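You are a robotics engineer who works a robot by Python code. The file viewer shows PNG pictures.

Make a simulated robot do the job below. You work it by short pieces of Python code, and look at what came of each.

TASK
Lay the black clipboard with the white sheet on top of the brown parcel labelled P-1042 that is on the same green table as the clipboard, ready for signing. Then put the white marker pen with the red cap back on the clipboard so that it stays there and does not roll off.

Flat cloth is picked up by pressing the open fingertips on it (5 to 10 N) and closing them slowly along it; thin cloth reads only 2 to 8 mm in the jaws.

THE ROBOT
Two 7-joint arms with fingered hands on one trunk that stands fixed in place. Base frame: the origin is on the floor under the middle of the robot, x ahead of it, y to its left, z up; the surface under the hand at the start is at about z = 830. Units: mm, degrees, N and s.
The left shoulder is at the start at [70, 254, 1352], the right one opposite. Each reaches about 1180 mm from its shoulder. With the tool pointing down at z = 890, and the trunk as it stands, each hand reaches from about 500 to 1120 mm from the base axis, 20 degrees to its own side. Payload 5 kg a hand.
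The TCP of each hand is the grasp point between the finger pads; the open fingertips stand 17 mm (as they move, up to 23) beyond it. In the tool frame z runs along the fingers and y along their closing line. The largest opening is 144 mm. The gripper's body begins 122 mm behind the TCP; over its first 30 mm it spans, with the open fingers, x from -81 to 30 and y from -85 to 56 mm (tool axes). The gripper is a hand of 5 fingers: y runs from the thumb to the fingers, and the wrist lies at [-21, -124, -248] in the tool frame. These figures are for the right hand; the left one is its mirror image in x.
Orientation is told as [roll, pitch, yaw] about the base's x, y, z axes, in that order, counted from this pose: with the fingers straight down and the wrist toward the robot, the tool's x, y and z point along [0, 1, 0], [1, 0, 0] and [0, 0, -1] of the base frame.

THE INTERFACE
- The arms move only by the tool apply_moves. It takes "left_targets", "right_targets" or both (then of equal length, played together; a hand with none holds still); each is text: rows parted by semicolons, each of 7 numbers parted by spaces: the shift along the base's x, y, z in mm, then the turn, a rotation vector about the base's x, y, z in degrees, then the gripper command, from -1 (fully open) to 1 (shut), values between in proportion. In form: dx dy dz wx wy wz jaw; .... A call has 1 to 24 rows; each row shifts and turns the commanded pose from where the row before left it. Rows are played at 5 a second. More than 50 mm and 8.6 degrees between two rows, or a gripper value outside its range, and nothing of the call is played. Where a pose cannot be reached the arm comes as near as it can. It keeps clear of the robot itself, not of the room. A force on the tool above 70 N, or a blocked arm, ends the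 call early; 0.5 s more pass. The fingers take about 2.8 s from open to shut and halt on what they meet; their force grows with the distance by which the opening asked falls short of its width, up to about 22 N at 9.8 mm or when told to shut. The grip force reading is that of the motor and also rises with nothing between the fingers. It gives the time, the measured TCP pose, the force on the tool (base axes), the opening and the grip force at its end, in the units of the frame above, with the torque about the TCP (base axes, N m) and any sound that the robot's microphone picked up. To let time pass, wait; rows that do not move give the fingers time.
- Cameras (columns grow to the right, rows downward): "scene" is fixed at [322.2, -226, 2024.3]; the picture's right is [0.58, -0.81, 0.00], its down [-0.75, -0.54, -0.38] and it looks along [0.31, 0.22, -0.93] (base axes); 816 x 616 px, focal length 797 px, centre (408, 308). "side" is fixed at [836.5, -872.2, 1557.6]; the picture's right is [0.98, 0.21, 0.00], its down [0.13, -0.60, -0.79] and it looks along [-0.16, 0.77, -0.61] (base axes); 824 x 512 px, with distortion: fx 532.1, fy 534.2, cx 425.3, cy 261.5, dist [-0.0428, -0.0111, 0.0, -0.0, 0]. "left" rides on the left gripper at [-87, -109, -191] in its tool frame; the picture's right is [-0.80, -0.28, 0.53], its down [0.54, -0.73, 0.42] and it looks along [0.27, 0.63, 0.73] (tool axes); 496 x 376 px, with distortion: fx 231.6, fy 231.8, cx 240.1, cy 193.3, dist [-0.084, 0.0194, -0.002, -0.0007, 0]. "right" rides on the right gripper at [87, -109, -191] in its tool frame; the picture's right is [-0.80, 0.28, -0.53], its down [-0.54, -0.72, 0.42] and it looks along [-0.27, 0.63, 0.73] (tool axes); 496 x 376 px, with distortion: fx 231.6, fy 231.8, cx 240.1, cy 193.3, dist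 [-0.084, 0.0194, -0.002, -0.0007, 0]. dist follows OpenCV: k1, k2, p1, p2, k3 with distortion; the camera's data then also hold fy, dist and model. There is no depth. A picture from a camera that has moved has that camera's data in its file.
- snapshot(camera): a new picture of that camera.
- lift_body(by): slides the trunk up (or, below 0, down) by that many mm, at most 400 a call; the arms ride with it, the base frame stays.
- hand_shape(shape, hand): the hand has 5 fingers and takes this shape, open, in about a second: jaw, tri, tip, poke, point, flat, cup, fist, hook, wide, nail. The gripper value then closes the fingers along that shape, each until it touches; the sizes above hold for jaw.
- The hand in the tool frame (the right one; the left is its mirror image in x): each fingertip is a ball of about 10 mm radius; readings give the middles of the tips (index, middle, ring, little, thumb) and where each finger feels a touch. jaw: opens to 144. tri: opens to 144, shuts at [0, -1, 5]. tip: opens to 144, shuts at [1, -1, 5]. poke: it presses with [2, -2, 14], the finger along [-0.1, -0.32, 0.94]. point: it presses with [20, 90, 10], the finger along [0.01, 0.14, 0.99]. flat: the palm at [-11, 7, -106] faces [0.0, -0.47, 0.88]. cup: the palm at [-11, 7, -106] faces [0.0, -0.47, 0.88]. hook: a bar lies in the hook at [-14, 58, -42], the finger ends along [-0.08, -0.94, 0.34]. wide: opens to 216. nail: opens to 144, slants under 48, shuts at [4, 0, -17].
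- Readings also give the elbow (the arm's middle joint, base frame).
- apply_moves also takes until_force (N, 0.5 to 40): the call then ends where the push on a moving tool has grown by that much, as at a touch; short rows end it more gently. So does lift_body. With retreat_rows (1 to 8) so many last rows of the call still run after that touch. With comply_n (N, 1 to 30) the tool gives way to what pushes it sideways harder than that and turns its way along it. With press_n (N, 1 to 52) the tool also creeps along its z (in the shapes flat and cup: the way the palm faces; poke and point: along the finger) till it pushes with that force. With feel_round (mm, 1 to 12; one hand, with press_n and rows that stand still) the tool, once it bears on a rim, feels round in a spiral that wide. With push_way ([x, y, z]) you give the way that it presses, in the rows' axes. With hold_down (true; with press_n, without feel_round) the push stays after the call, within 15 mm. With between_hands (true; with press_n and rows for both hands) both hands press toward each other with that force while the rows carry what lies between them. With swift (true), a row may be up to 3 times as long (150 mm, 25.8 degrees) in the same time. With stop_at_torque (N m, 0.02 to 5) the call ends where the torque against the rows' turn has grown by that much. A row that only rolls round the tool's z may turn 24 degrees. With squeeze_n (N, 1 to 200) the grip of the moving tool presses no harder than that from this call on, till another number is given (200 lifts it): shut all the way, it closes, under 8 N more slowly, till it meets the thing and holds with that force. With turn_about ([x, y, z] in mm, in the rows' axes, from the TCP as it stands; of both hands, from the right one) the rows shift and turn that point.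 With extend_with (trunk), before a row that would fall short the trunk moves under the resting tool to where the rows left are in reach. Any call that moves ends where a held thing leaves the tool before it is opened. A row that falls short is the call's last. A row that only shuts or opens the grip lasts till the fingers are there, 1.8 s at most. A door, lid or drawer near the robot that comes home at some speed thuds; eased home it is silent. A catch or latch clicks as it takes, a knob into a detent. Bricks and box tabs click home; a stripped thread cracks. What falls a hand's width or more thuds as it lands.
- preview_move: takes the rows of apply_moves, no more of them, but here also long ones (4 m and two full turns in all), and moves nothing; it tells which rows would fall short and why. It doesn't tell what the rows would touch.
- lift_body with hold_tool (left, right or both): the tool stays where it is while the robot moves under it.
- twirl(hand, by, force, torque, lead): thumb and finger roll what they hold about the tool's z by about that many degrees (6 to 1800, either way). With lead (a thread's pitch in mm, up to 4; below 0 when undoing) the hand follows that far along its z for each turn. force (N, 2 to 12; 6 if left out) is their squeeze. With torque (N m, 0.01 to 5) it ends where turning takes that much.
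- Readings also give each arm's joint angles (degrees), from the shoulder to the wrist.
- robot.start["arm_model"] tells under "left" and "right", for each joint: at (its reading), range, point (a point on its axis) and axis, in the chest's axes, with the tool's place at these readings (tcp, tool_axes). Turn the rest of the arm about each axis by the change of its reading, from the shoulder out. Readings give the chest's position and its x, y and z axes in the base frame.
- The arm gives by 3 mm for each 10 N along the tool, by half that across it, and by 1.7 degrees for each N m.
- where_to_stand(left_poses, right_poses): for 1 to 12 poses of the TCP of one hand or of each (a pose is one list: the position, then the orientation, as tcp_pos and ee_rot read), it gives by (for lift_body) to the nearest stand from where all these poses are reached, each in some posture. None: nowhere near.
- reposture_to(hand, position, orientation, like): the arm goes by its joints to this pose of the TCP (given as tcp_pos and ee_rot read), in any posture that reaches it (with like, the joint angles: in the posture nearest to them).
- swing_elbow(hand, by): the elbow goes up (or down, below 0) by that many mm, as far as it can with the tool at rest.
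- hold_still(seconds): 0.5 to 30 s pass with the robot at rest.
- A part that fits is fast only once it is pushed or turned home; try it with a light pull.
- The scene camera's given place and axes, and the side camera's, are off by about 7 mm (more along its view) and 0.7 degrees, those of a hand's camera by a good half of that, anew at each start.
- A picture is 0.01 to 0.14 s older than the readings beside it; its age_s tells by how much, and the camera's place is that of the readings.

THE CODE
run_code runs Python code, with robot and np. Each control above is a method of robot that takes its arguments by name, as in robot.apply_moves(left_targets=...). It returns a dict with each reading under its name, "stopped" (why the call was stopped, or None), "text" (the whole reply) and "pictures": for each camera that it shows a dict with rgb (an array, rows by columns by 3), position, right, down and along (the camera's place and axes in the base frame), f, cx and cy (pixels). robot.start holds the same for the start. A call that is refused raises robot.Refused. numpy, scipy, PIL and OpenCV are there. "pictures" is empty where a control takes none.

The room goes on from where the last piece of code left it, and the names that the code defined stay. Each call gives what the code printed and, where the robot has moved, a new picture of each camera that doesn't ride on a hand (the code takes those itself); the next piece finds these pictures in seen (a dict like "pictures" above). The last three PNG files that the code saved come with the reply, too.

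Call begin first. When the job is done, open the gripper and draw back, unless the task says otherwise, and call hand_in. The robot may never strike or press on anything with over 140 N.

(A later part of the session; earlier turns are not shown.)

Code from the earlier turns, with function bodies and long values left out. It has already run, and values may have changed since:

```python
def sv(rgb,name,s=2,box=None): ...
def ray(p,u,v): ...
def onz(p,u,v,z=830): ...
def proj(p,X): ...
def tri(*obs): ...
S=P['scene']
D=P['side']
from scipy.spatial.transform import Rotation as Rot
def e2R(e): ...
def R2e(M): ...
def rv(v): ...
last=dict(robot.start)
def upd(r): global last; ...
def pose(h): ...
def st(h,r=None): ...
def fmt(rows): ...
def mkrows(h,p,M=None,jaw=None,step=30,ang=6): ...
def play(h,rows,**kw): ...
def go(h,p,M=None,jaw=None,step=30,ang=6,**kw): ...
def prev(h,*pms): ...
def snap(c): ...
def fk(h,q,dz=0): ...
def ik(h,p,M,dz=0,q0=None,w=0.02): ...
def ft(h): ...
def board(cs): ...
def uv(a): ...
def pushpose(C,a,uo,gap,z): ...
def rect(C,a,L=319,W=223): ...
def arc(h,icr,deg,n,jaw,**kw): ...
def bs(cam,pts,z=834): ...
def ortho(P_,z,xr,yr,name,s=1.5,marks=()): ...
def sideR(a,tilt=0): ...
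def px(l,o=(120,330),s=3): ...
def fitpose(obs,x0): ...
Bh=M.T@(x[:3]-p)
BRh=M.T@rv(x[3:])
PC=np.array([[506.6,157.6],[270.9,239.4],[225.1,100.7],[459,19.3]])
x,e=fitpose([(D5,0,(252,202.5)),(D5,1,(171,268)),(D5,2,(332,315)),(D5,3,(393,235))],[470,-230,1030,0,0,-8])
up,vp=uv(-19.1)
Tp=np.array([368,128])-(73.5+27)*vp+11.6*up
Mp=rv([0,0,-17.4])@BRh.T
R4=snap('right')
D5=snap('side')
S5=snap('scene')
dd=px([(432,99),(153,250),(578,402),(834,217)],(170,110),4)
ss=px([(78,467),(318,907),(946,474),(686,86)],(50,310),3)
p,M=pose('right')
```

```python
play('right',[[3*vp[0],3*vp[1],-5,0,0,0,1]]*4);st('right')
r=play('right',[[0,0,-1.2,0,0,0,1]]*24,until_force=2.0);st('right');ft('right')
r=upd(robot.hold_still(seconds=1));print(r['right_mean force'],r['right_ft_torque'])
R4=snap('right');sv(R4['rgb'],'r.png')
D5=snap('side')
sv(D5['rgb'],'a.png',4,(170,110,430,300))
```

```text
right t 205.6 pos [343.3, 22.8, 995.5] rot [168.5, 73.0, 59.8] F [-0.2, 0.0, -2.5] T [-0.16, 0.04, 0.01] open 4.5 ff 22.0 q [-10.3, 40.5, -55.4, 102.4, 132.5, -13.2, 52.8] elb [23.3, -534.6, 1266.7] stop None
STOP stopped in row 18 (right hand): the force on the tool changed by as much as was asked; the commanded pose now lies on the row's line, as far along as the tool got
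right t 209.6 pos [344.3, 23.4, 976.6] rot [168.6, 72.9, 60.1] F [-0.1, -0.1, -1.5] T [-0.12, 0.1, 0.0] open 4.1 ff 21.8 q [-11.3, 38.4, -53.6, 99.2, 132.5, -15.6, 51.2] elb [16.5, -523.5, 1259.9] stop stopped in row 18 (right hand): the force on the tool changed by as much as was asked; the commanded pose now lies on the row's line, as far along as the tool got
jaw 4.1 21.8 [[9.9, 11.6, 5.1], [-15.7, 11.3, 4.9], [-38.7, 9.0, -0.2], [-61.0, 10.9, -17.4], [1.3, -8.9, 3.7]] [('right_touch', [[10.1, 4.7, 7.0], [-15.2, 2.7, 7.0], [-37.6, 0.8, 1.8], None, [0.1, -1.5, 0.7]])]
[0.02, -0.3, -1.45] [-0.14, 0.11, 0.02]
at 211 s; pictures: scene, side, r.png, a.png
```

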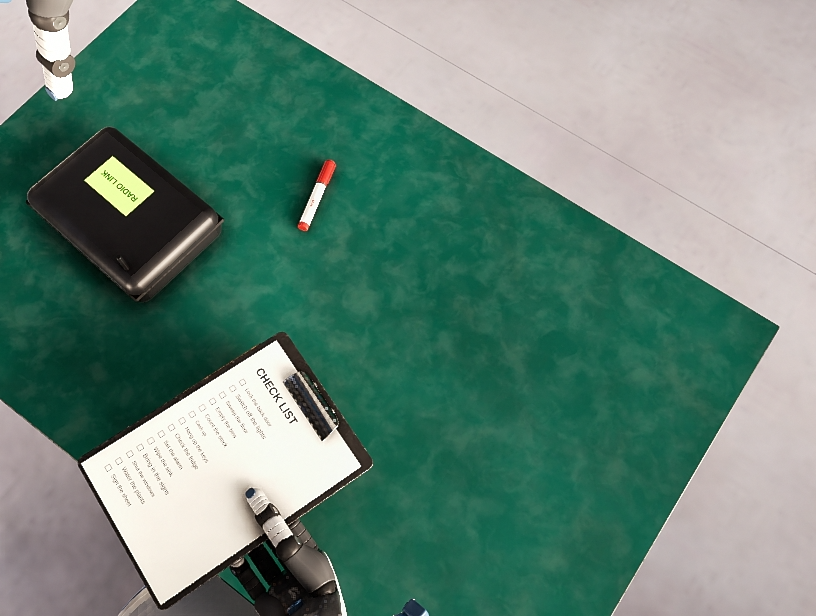

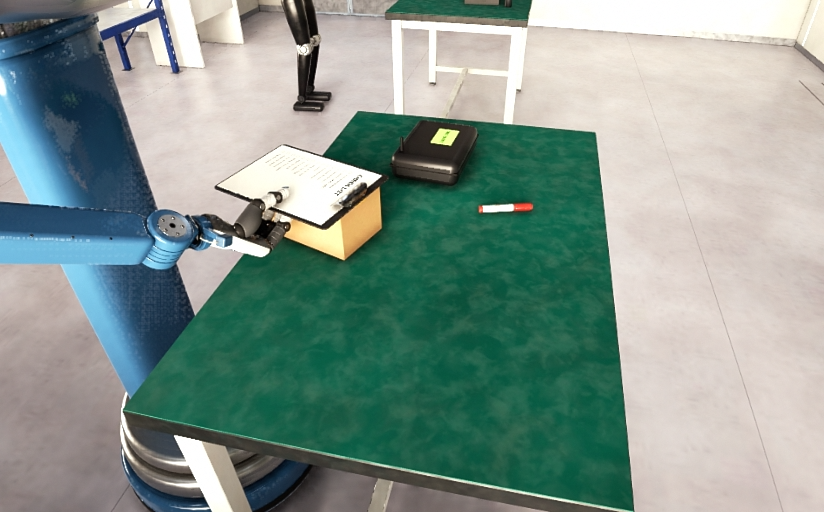

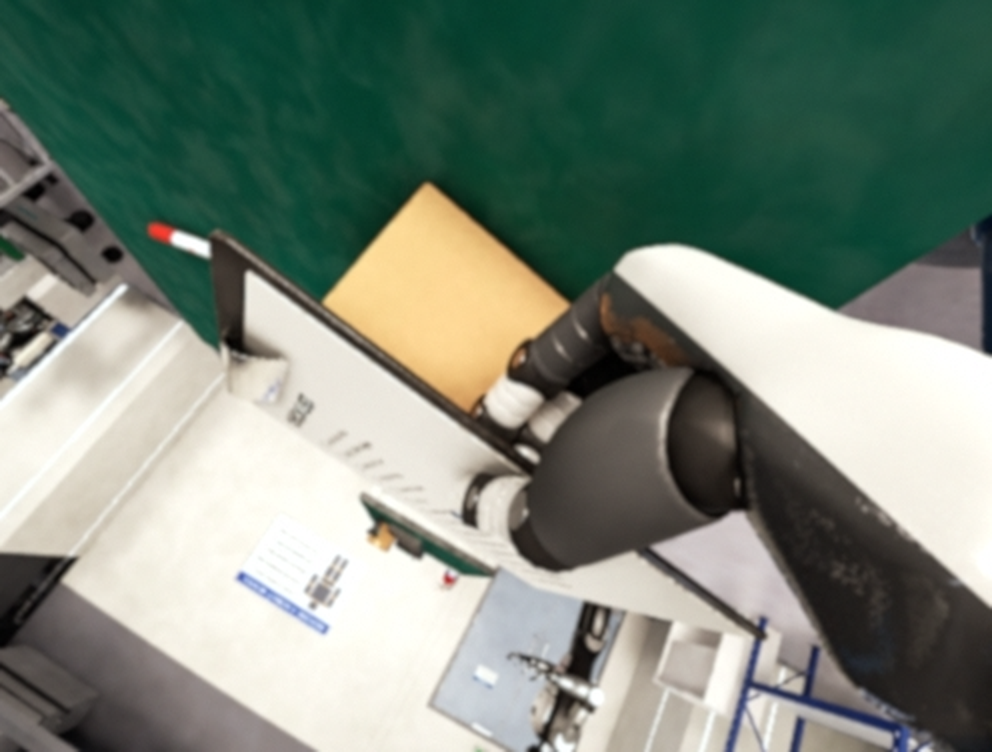

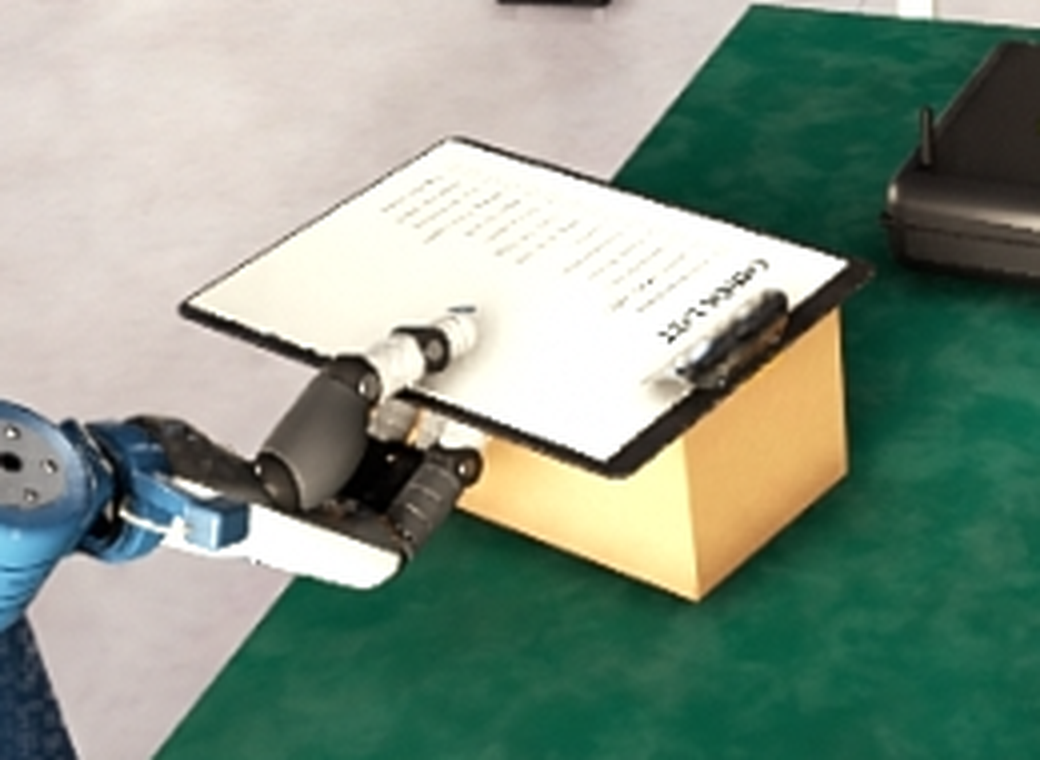

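```python
play('right',[[0,0,-0.8,0,0,0,1]])
for j in (0.93,0.88,0.8,0.7,0.6):
    play('right',[[0,0,0,0,0,0,j]]);ft('right');print('   F',last['right_contact_force'],last['right_ft_torque'])
r=upd(robot.hold_still(seconds=1));print(r['right_mean force'],r['right_ft_torque']);ft('right')
R4=snap('right');sv(R4['rgb'],'r.png')
D5=snap('side')
sv(D5['rgb'],'a.png',4,(170,110,430,300))
```

```text
jaw 6.3 0.0 [[9.9, 13.1, 4.7], [-16.0, 11.7, 5.1], [-37.8, 10.0, 0.5], [-61.0, 10.9, -17.4], [1.3, -12.1, 4.6]] [('right_touch', [[9.7, 4.1, 7.4], None, None, None, [0.5, -3.8, 0.9]])]
   F [0.3, 0.8, 2.2] [0.01, 0.01, -0.01]
jaw 8.0 0.1 [[9.7, 14.2, 5.1], [-16.4, 12.6, 5.0], [-38.5, 11.2, 0.7], [-61.5, 14.4, -17.2], [1.3, -12.1, 4.6]] [('right_touch', [None, None, None, None, [1.1, -3.4, 0.4]])]
   F [0.5, -0.5, 2.2] [0.0, -0.01, -0.01]
jaw 15.0 0.1 [[10.0, 14.5, 5.5], [-15.4, 14.9, 4.5], [-39.8, 13.5, -0.8], [-59.8, 16.8, -17.2], [0.4, -13.7, 1.6]] [('right_touch', [None, None, None, None, [-0.3, -3.9, -0.8]])]
   F [0.5, 0.7, 0.4] [0.0, 0.03, 0.0]
jaw 20.4 0.1 [[9.4, 20.5, 4.6], [-16.1, 21.4, 5.8], [-38.2, 21.3, -0.2], [-60.3, 25.2, -16.0], [-1.2, -22.6, 4.5]] []
   F [0.4, 0.9, -1.0] [0.0, 0.02, 0.04]
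jaw 27.3 0.0 [[8.8, 23.4, 5.0], [-15.6, 24.2, 5.8], [-39.0, 25.5, 0.2], [-59.7, 26.8, -16.8], [0.0, -26.1, 5.0]] []
   F [-0.6, 0.7, -0.7] [0.01, -0.02, 0.0]
[-0.25, -0.18, -0.02] [0.01, -0.02, -0.01]
jaw 27.4 0.1 [[8.8, 23.4, 5.0], [-15.6, 24.2, 5.8], [-39.0, 25.5, 0.2], [-59.7, 28.1, -17.1], [-0.2, -25.4, 4.6]] []
at 216 s; pictures: scene, side, r.png, a.png
```

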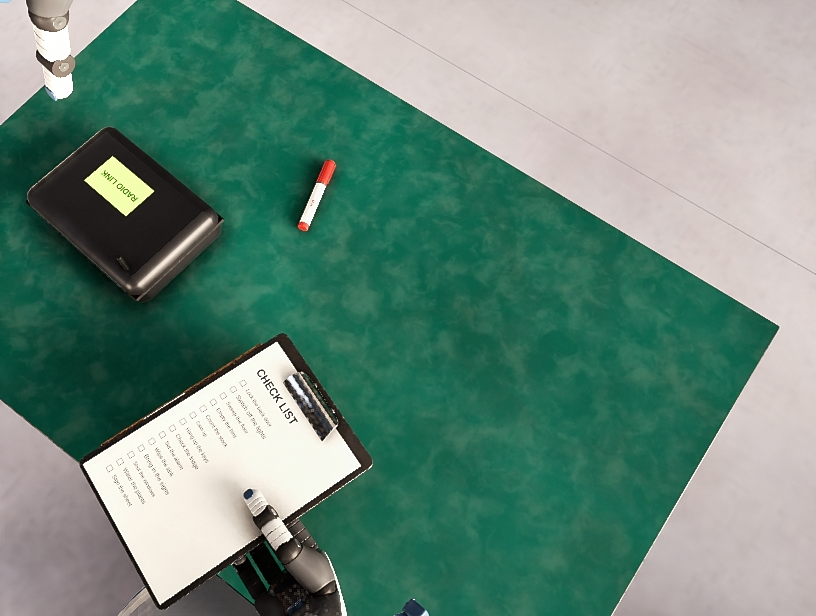

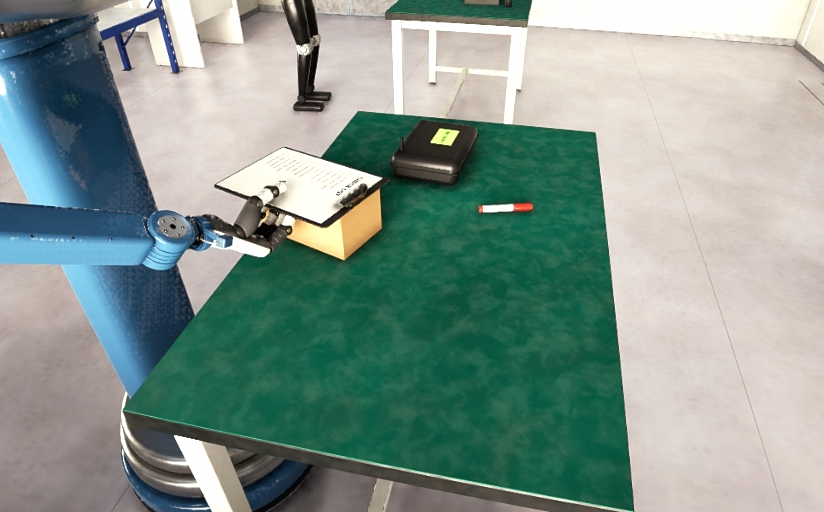

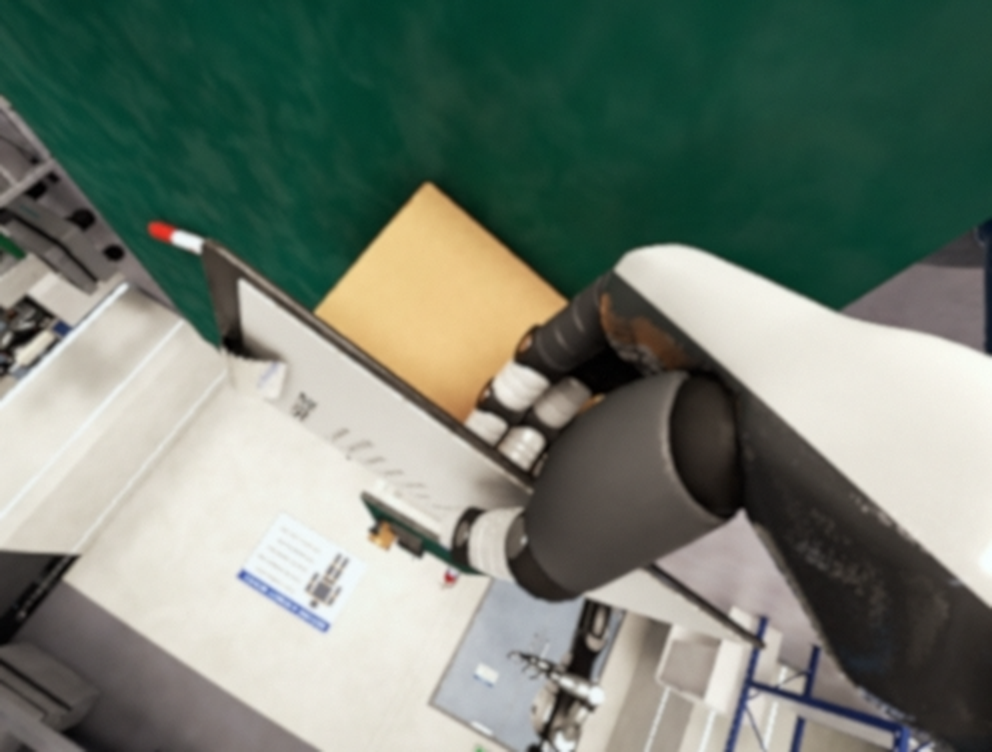

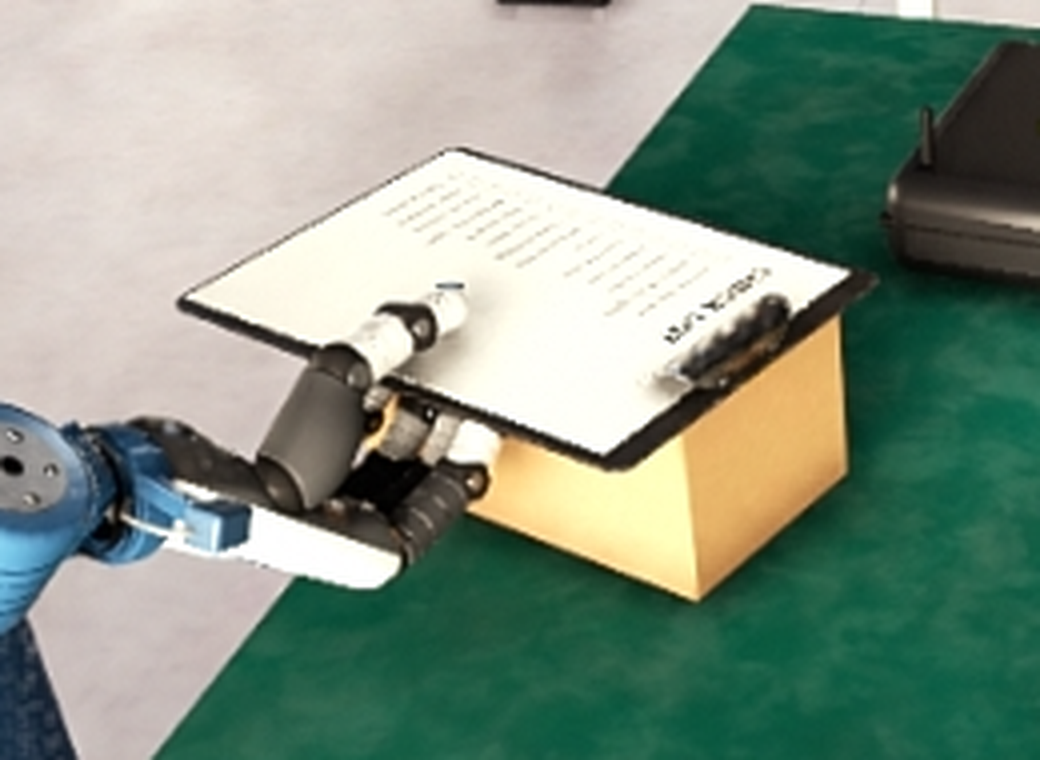

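```python
play('right',[[-6*vp[0],-6*vp[1],0,0,0,0,0.6]]*15);st('right');ft('right')
S6=snap('scene');D6=snap('side')
p,M=pose('right')
tips=np.array(last['right_fingertips']);print([p+M@t for t in tips[:3]])
play('right',[[0,0,21.5/4,0,0,0,0.6]]*4);st('right')
p,M=pose('right');print([p+M@t for t in tips[:3]])
R4=snap('right');sv(R4['rgb'],'r.png')
ortho(S6,979,(150,580),(-100,330),'a.png',s=2,marks=[PC]);
```

```text
right t 218.9 pos [314.5, -62.5, 976.3] rot [168.4, 72.9, 59.9] F [-0.5, 0.4, 0.5] T [0.0, 0.02, 0.03] open 27.5 ff 0.1 q [-21.2, 43.0, -42.6, 99.9, 136.2, -24.5, 45.4] elb [-36.3, -554.9, 1294.1] stop None
jaw 27.5 0.1 [[8.8, 23.4, 5.0], [-15.6, 24.2, 5.8], [-39.0, 25.5, 0.2], [-59.7, 28.1, -17.1], [-0.2, -25.4, 4.6]] []
[array([327.7, -54.9, 955.9]), array([305.1, -46. , 953.9]), array([281.5, -43.2, 949.7])]
right t 220.1 pos [315.3, -63.5, 998.2] rot [168.4, 72.9, 59.9] F [-0.4, -0.1, -0.2] T [0.0, 0.0, -0.04] open 27.5 ff 0.2 q [-21.5, 45.1, -43.0, 103.7, 135.6, -22.3, 47.4] elb [-31.9, -569.5, 1307.8] stop None
[array([328.5, -55.9, 977.8]), array([305.9, -47. , 975.8]), array([282.3, -44.2, 971.6])]
at 220 s; pictures: scene, side, r.png, a.png
```

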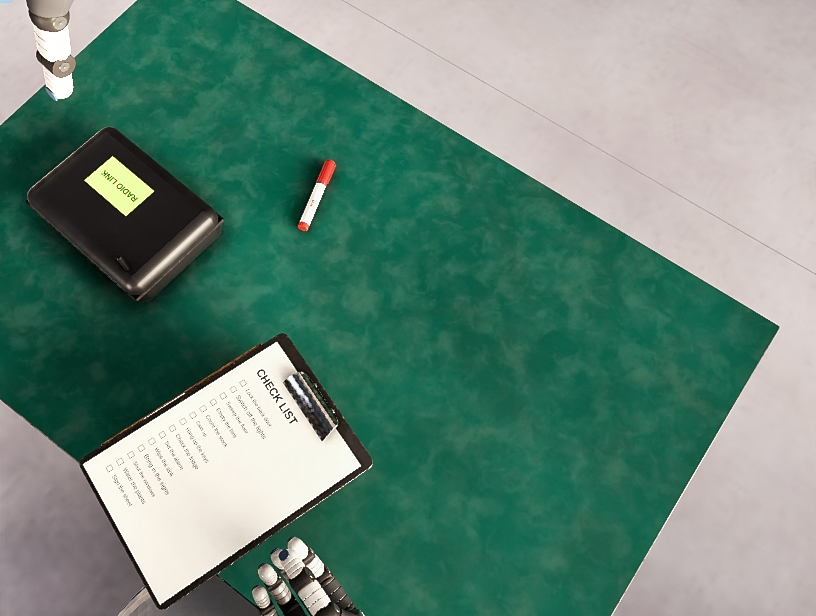

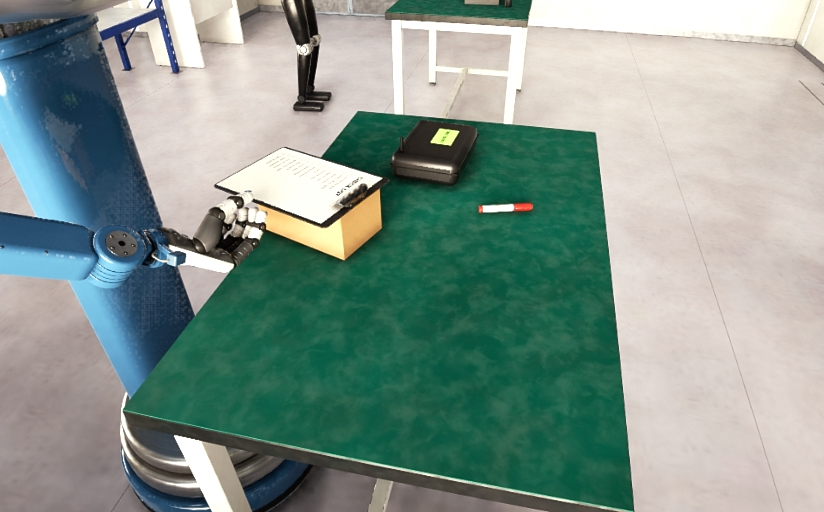

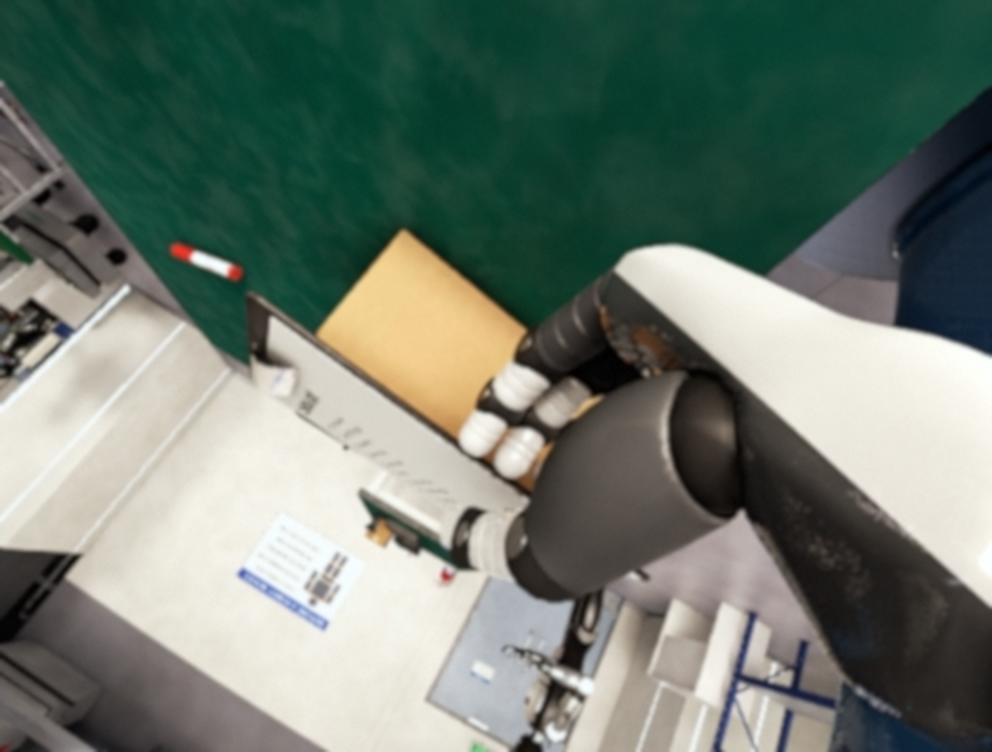

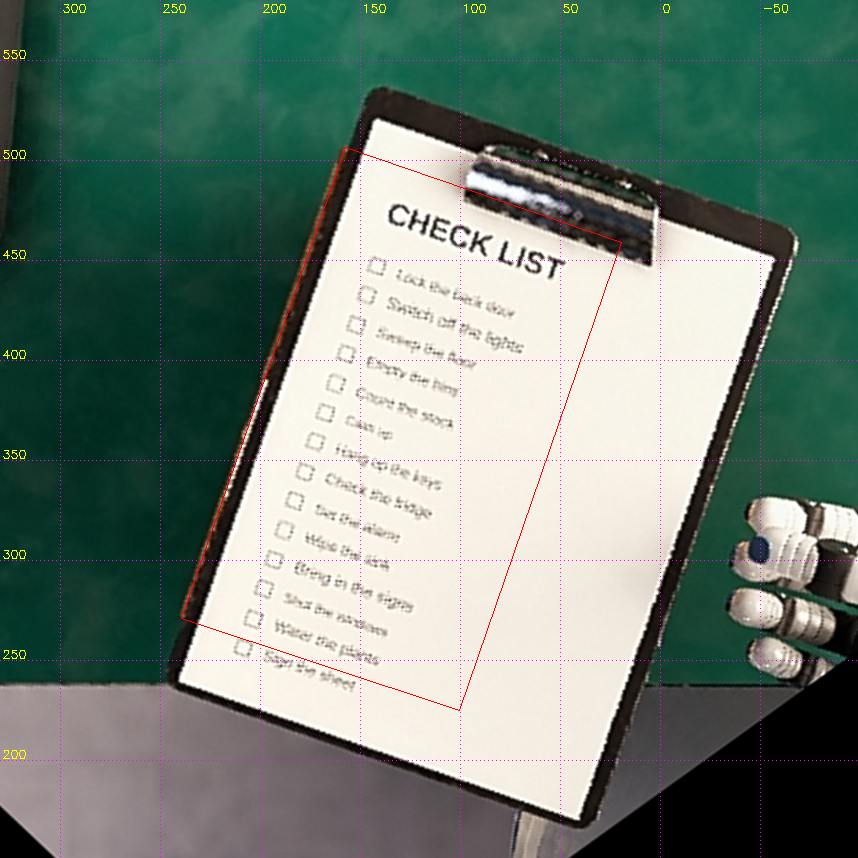

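```python
play('right',[[2.5*vp[0],2.5*vp[1],0,0,0,0,0.6]]*16,until_force=4);st('right');ft('right')
S6=snap('scene');R4=snap('right');sv(R4['rgb'],'r.png')
ortho(S6,979,(150,580),(-100,330),'a.png',s=2,marks=[PC,rect(PC.mean(0),-19.1,319,226)]);
```

```text
right t 223.7 pos [327.9, -24.6, 997.8] rot [168.4, 72.8, 59.9] F [-0.8, -0.5, -0.6] T [-0.03, 0.01, -0.01] open 28.0 ff 0.0 q [-16.5, 43.3, -48.6, 103.5, 134.4, -18.1, 49.6] elb [-11.8, -554.0, 1290.1] stop None
jaw 28.0 0.0 [[8.6, 25.0, 5.8], [-15.6, 24.2, 5.8], [-39.0, 25.5, 0.2], [-59.7, 28.1, -17.1], [-0.2, -25.4, 4.6]] [('right_touch', [[13.6, 26.0, 17.2], None, None, None, None])]
at 224 s; pictures: scene, side, r.png, a.png
```

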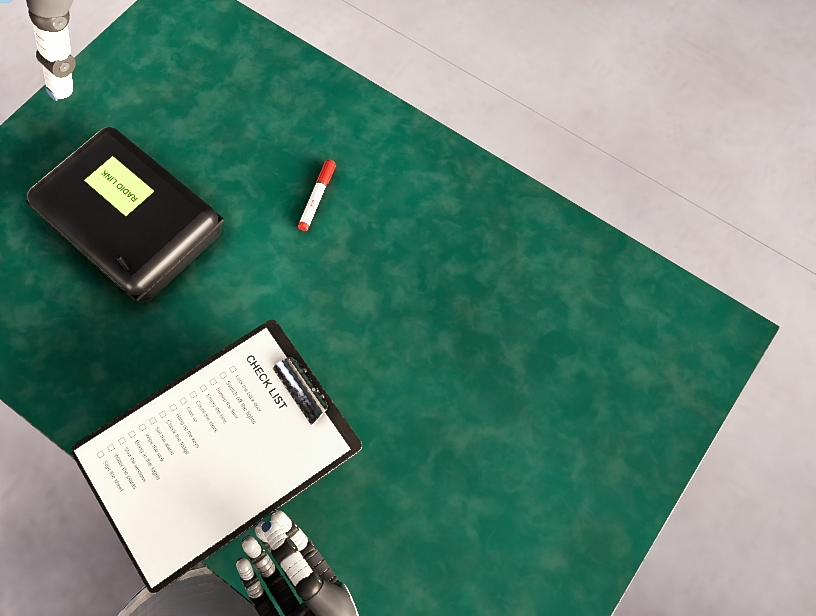

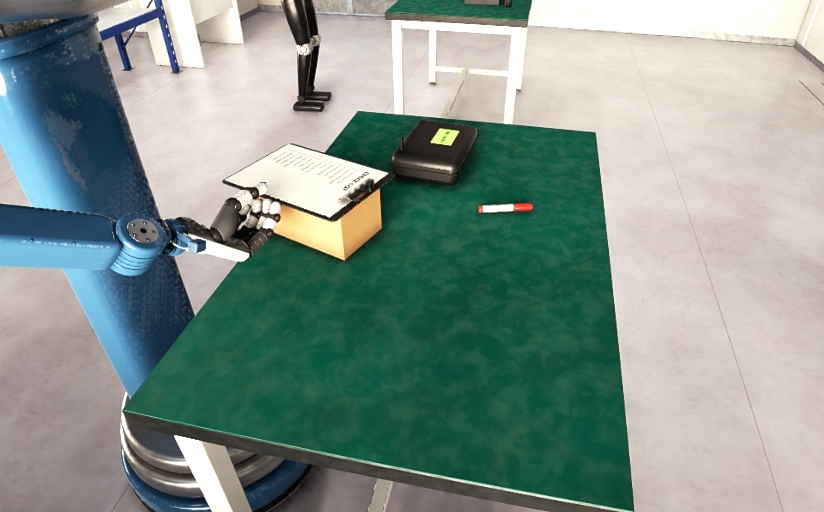

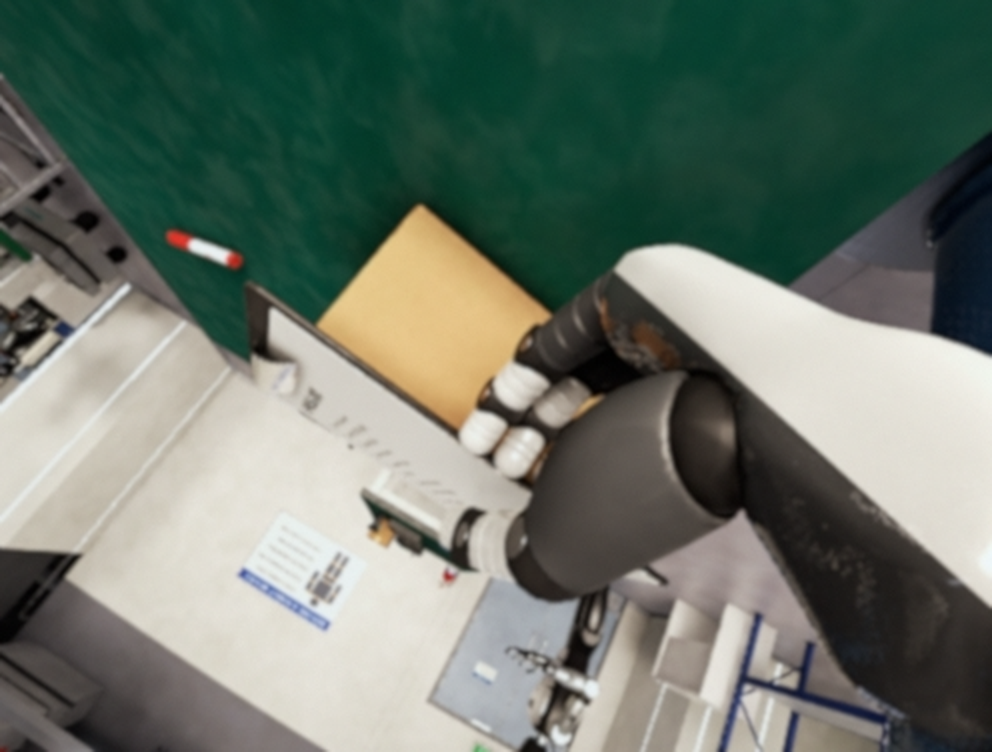

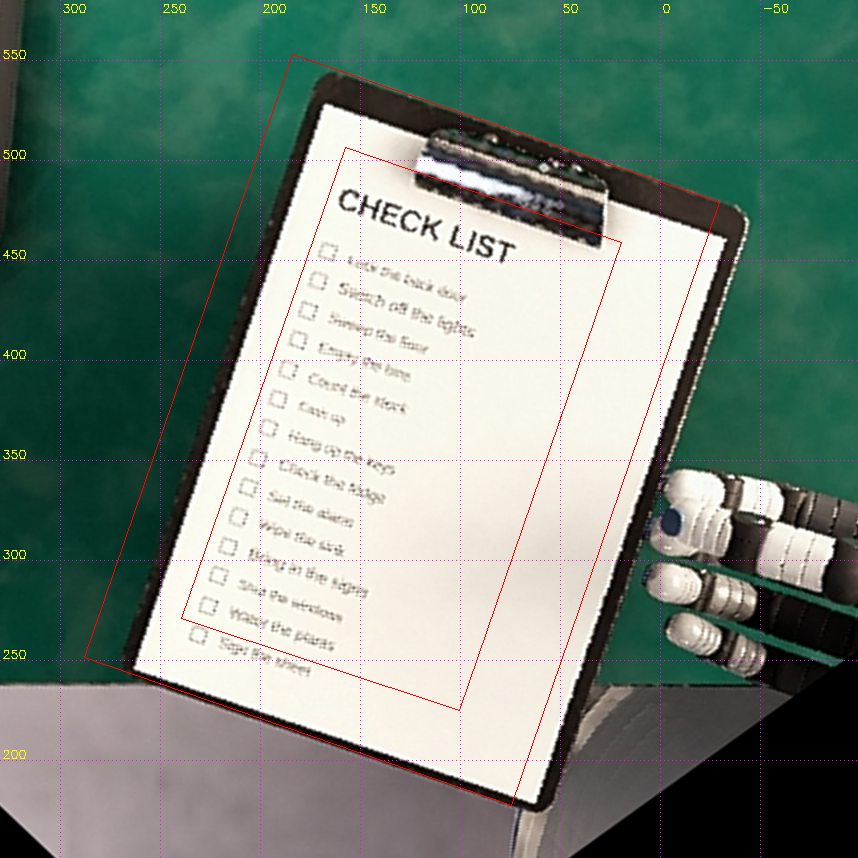

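```python
play('right',[[2.25*vp[0],2.25*vp[1],0,0,0,0,0.6]]*8,until_force=4);st('right');ft('right')
play('right',[[-8*vp[0],-8*vp[1],0,0,0,0,0.6]]*5);st('right')
p,M=pose('right')
go('right',[460,-260,1060],M,step=20)
S6=snap('scene');R4=snap('right');sv(R4['rgb'],'r.png')
ortho(S6,979,(150,580),(-100,330),'a.png',s=2,marks=[PC,rect(PC.mean(0),-19.1,319,226)]);
sv(S6['rgb'],'b.png',8,(270,145,360,245))
```

```text
right t 225.7 pos [333.2, -8.5, 998.2] rot [168.4, 72.8, 59.7] F [0.2, -2.0, 0.1] T [0.01, -0.03, -0.03] open 27.5 ff 0.1 q [-14.5, 42.3, -50.8, 103.3, 133.1, -16.4, 51.1] elb [0.5, -549.2, 1283.8] stop None
jaw 27.5 0.1 [[9.5, 23.4, 5.8], [-15.6, 24.2, 5.8], [-39.0, 25.5, 0.2], [-59.7, 28.1, -17.1], [-0.2, -25.4, 4.6]] [('right_touch', [[12.3, 25.4, 18.0], None, None, None, None])]
right t 227.2 pos [320.6, -47.0, 996.2] rot [168.3, 73.0, 59.8] F [0.3, 0.5, -0.8] T [0.0, 0.03, 0.0] open 26.9 ff 0.0 q [-19.3, 44.3, -45.5, 103.6, 134.9, -20.5, 48.3] elb [-23.0, -560.2, 1296.3] stop None
right t 231.0 pos [460.7, -258.6, 1062.3] rot [168.7, 72.8, 60.0] F [0.7, -0.2, 0.4] T [-0.01, -0.01, 0.0] open 26.9 ff 0.0 q [-15.4, 57.7, -30.0, 97.0, 143.9, -40.6, 55.9] elb [31.9, -641.1, 1377.7] stop None
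at 231 s; pictures: scene, side, r.png, a.png, b.png
```

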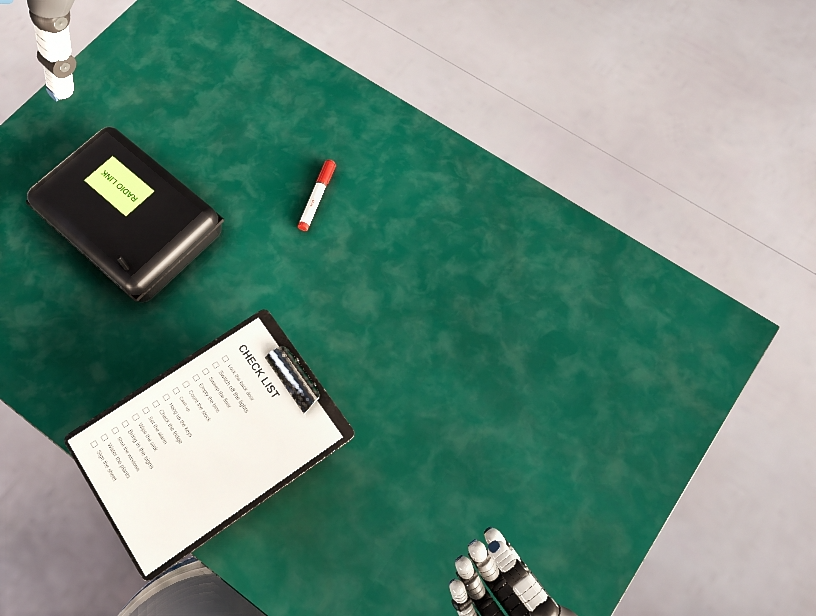

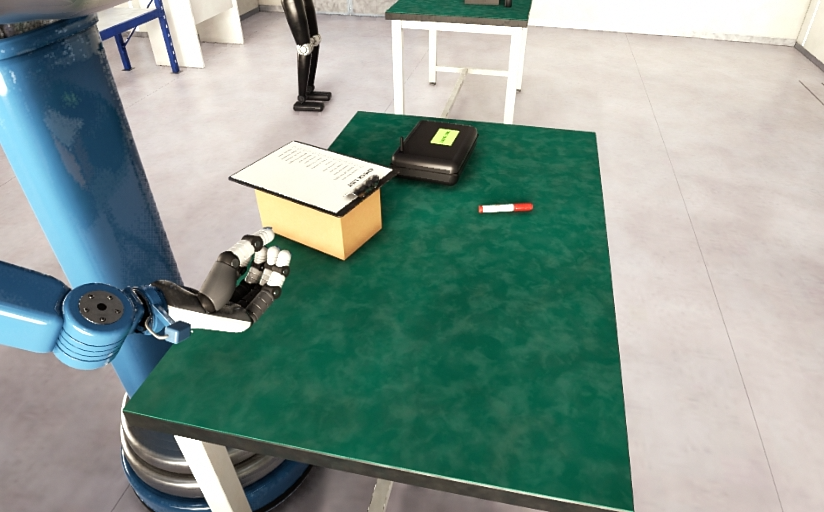

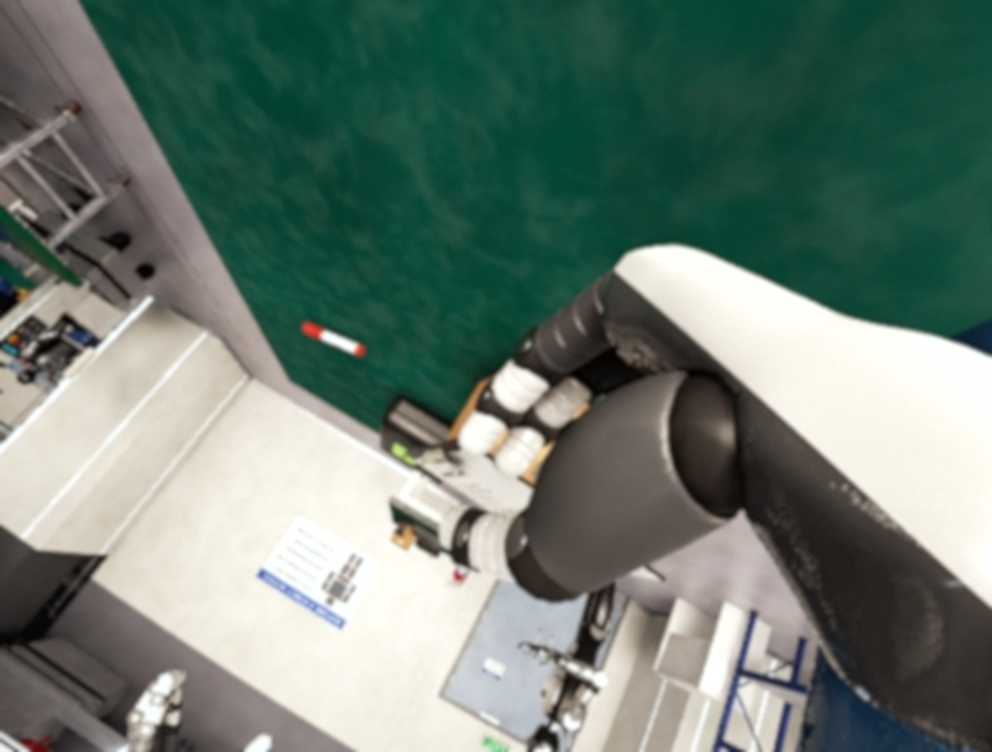

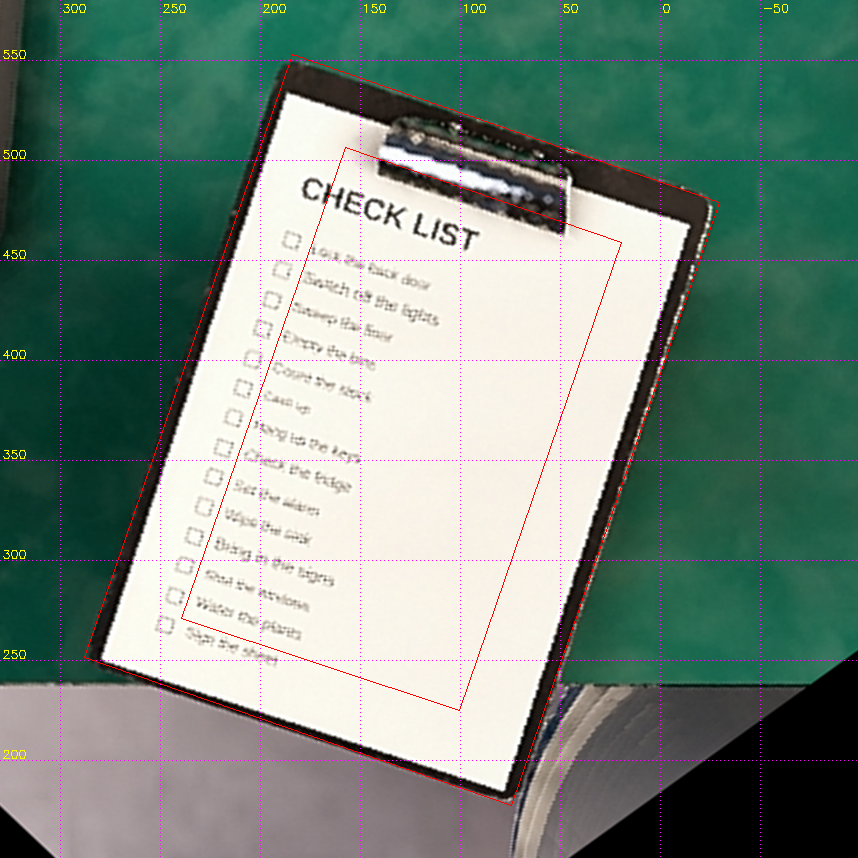

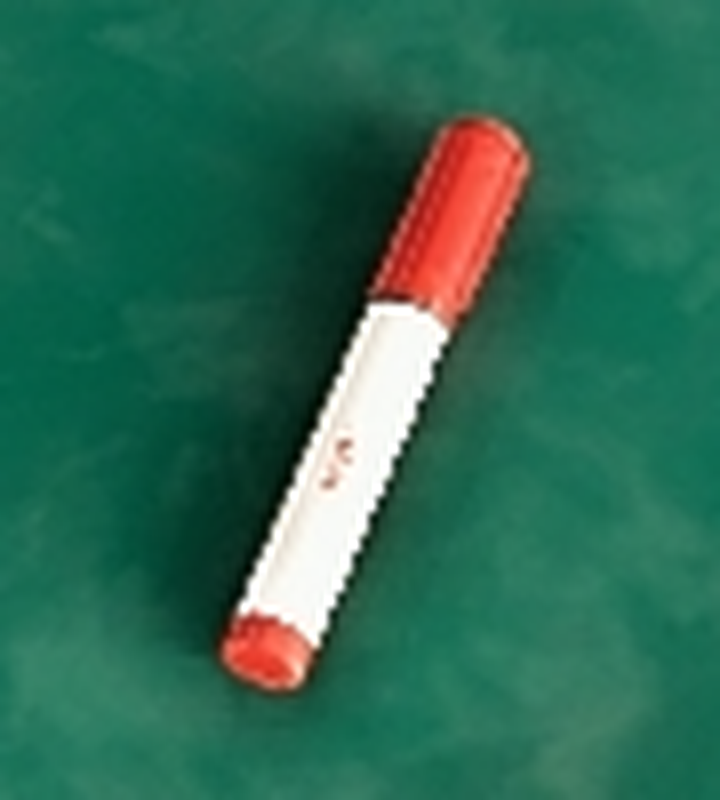

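```python
go('right',[560,-380,1200],pose('right')[1],step=25)
prev('right',([620,-400,1250],e2R([0,0,10])))
go('right',[620,-400,1250],e2R([0,0,10]),ang=5.5,jaw=-0.5)
upd(robot.lift_body(by=-90));st('right');st('left');print(last['chest position'])
for cam,a,b in [(S6,(330.5,162),(303,228)),(D,(533,207),(479,209))]:
    A=onz(cam,*a,840);B=onz(cam,*b,840);print(A,B,(A+B)/2,np.degrees(np.arctan2(*(A-B)[1::-1])))
Mk=e2R([0,0,-73]);Mq=e2R([0,0,-19])
prev('left',([795,299,1000],Mk),([795,299,847],Mk),([795,299,1080],Mk),([425,108,1080],Mq),([425,108,996],Mq))
```

```text
right t 233.3 pos [559.6, -379.0, 1199.1] rot [168.5, 73.0, 60.3] F [0.3, 0.0, 0.6] T [-0.01, -0.03, 0.02] open 26.9 ff 0.1 q [-13.0, 66.4, -15.2, 95.1, 144.1, -53.4, 70.3] elb [59.1, -679.5, 1441.2] stop None
every row is in reach
right fingertips at the last pose, as now bent (base frame): [[641.0, -388.0, 1244.0], [647.0, -412.0, 1244.0], [651.0, -435.0, 1250.0], [658.0, -455.0, 1267.0], [594.0, -406.0, 1246.0]]
right t 239.5 pos [618.7, -399.6, 1252.2] rot [0.3, 0.4, 10.1] F [-0.4, 0.2, -0.1] T [0.0, 0.04, -0.01] open 110.7 ff 0.1 q [19.6, 74.1, -30.5, 123.8, 51.5, -58.9, 36.3] elb [147.7, -699.0, 1514.4] stop None
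right t 241.2 pos [617.6, -399.6, 1161.1] rot [0.5, 0.5, 10.0] F [-0.8, 0.6, -0.6] T [-0.03, 0.01, 0.0] open 110.7 ff 0.0 q [19.7, 74.4, -31.1, 123.7, 51.4, -58.3, 36.6] elb [145.3, -699.4, 1431.6] stop None
left t 241.2 pos [602.2, 309.9, 1326.0] rot [0.0, 0.2, 0.0] F [0.3, -0.4, -0.4] T [0.01, 0.0, 0.02] open 143.7 ff 0.0 q [45.6, 64.2, -35.0, 135.0, 54.5, -91.7, 54.5] elb [246.8, 661.1, 1417.2] stop None
[6.0, -1.1, 1552.5]
[858.  324.7 840. ] [729.2 283.  840. ] [793.6 303.8 840. ] 17.945963327539612
[866.1 316.6 840. ] [732.4 278.3 840. ] [799.3 297.4 840. ] 16.00927847491526
left hand would fall short: row 4 (row 4: joint 4 at its end (1 is at the shoulder); short by 17.0 mm and 2.0 degrees; another posture of the arm reaches the last pose; with extend_with the robot looks for a place from which the rows are in reach)
left fingertips at the last pose, as now bent (base frame): [[498.0, 74.0, 993.0], [507.0, 97.0, 992.0], [516.0, 118.0, 998.0], [520.0, 140.0, 1025.0], [346.0, 136.0, 994.0]]
at 241 s; pictures: scene, side
```

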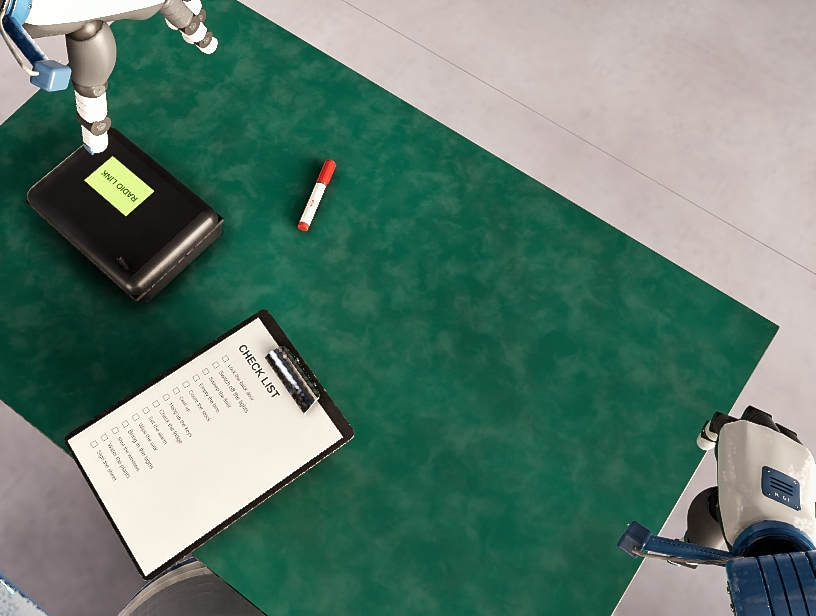

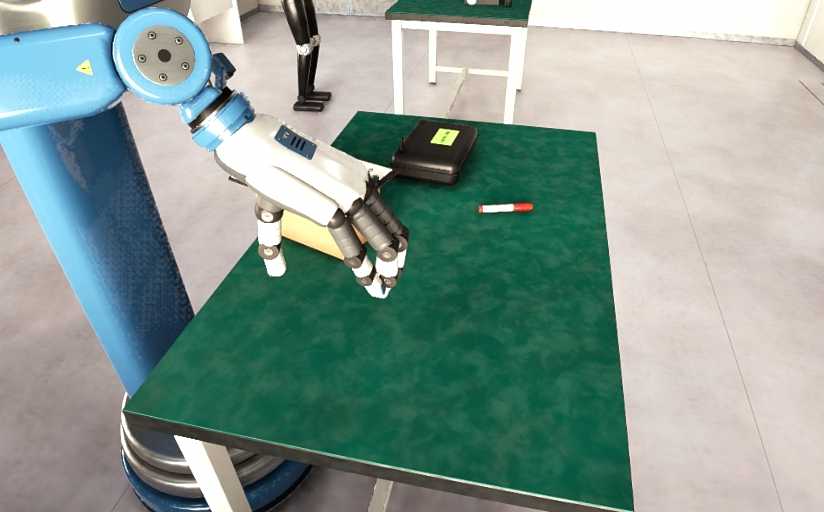

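```python
prev('right',([500,-680,1080],e2R([0,0,-10])))
go('right',[500,-680,1080],e2R([0,0,-10]))
upd(robot.hand_shape(shape='tri',hand='left'))
for j in (-0.5,0,0.3): play('left',[[0,0,0,0,0,0,j]]);ft('left')
go('left',[797,299,1000],Mk)
go('left',[797,299,895],Mk,step=20)
L1=snap('left');sv(L1['rgb'],'l.png')
ortho(L1,840,(700,900),(200,400),'a.png',s=4);
```

```text
every row is in reach
right fingertips at the last pose, as now bent (base frame): [[565.0, -683.0, 1075.0], [562.0, -708.0, 1075.0], [558.0, -731.0, 1081.0], [553.0, -751.0, 1099.0], [436.0, -670.0, 1075.0]]
right t 244.5 pos [502.1, -682.1, 1079.9] rot [-0.3, -0.1, -9.7] F [0.5, -0.3, -0.6] T [-0.01, 0.0, 0.01] open 110.7 ff 0.1 q [12.1, 104.2, -56.7, 111.5, 30.0, -16.8, 75.5] elb [71.2, -715.0, 1642.2] stop None
tri 107.3 0.0 [[-11.5, 62.7, 6.1], [12.9, 63.7, 4.8], [35.2, -10.2, -78.9], [52.3, -11.1, -87.9], [0.9, -65.4, 4.6]] []
tri 71.6 0.1 [[-12.0, 45.8, 5.8], [12.2, 46.6, 6.4], [35.0, -9.7, -78.2], [50.8, -10.3, -89.2], [-0.1, -46.9, 4.1]] []
tri 49.6 0.1 [[-13.5, 34.0, 5.6], [13.1, 35.3, 4.7], [34.7, -9.9, -79.1], [52.2, -12.2, -88.0], [0.4, -34.7, 4.4]] []
left t 253.6 pos [797.4, 299.4, 998.0] rot [-0.4, -0.2, -73.1] F [-0.5, 0.2, 0.6] T [0.03, 0.0, 0.0] open 50.3 ff 0.0 q [44.9, 38.6, -46.9, 67.5, 88.2, -67.3, -64.1] elb [358.4, 522.7, 1298.1] stop None
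left t 255.3 pos [796.3, 298.6, 897.4] rot [0.1, 0.0, -73.0] F [0.1, -1.0, -0.4] T [-0.04, -0.01, 0.03] open 50.3 ff 0.0 q [42.4, 32.9, -47.7, 55.5, 88.6, -62.3, -74.1] elb [362.6, 485.9, 1265.3] stop None
at 255 s; pictures: scene, side, l.png, a.png
```

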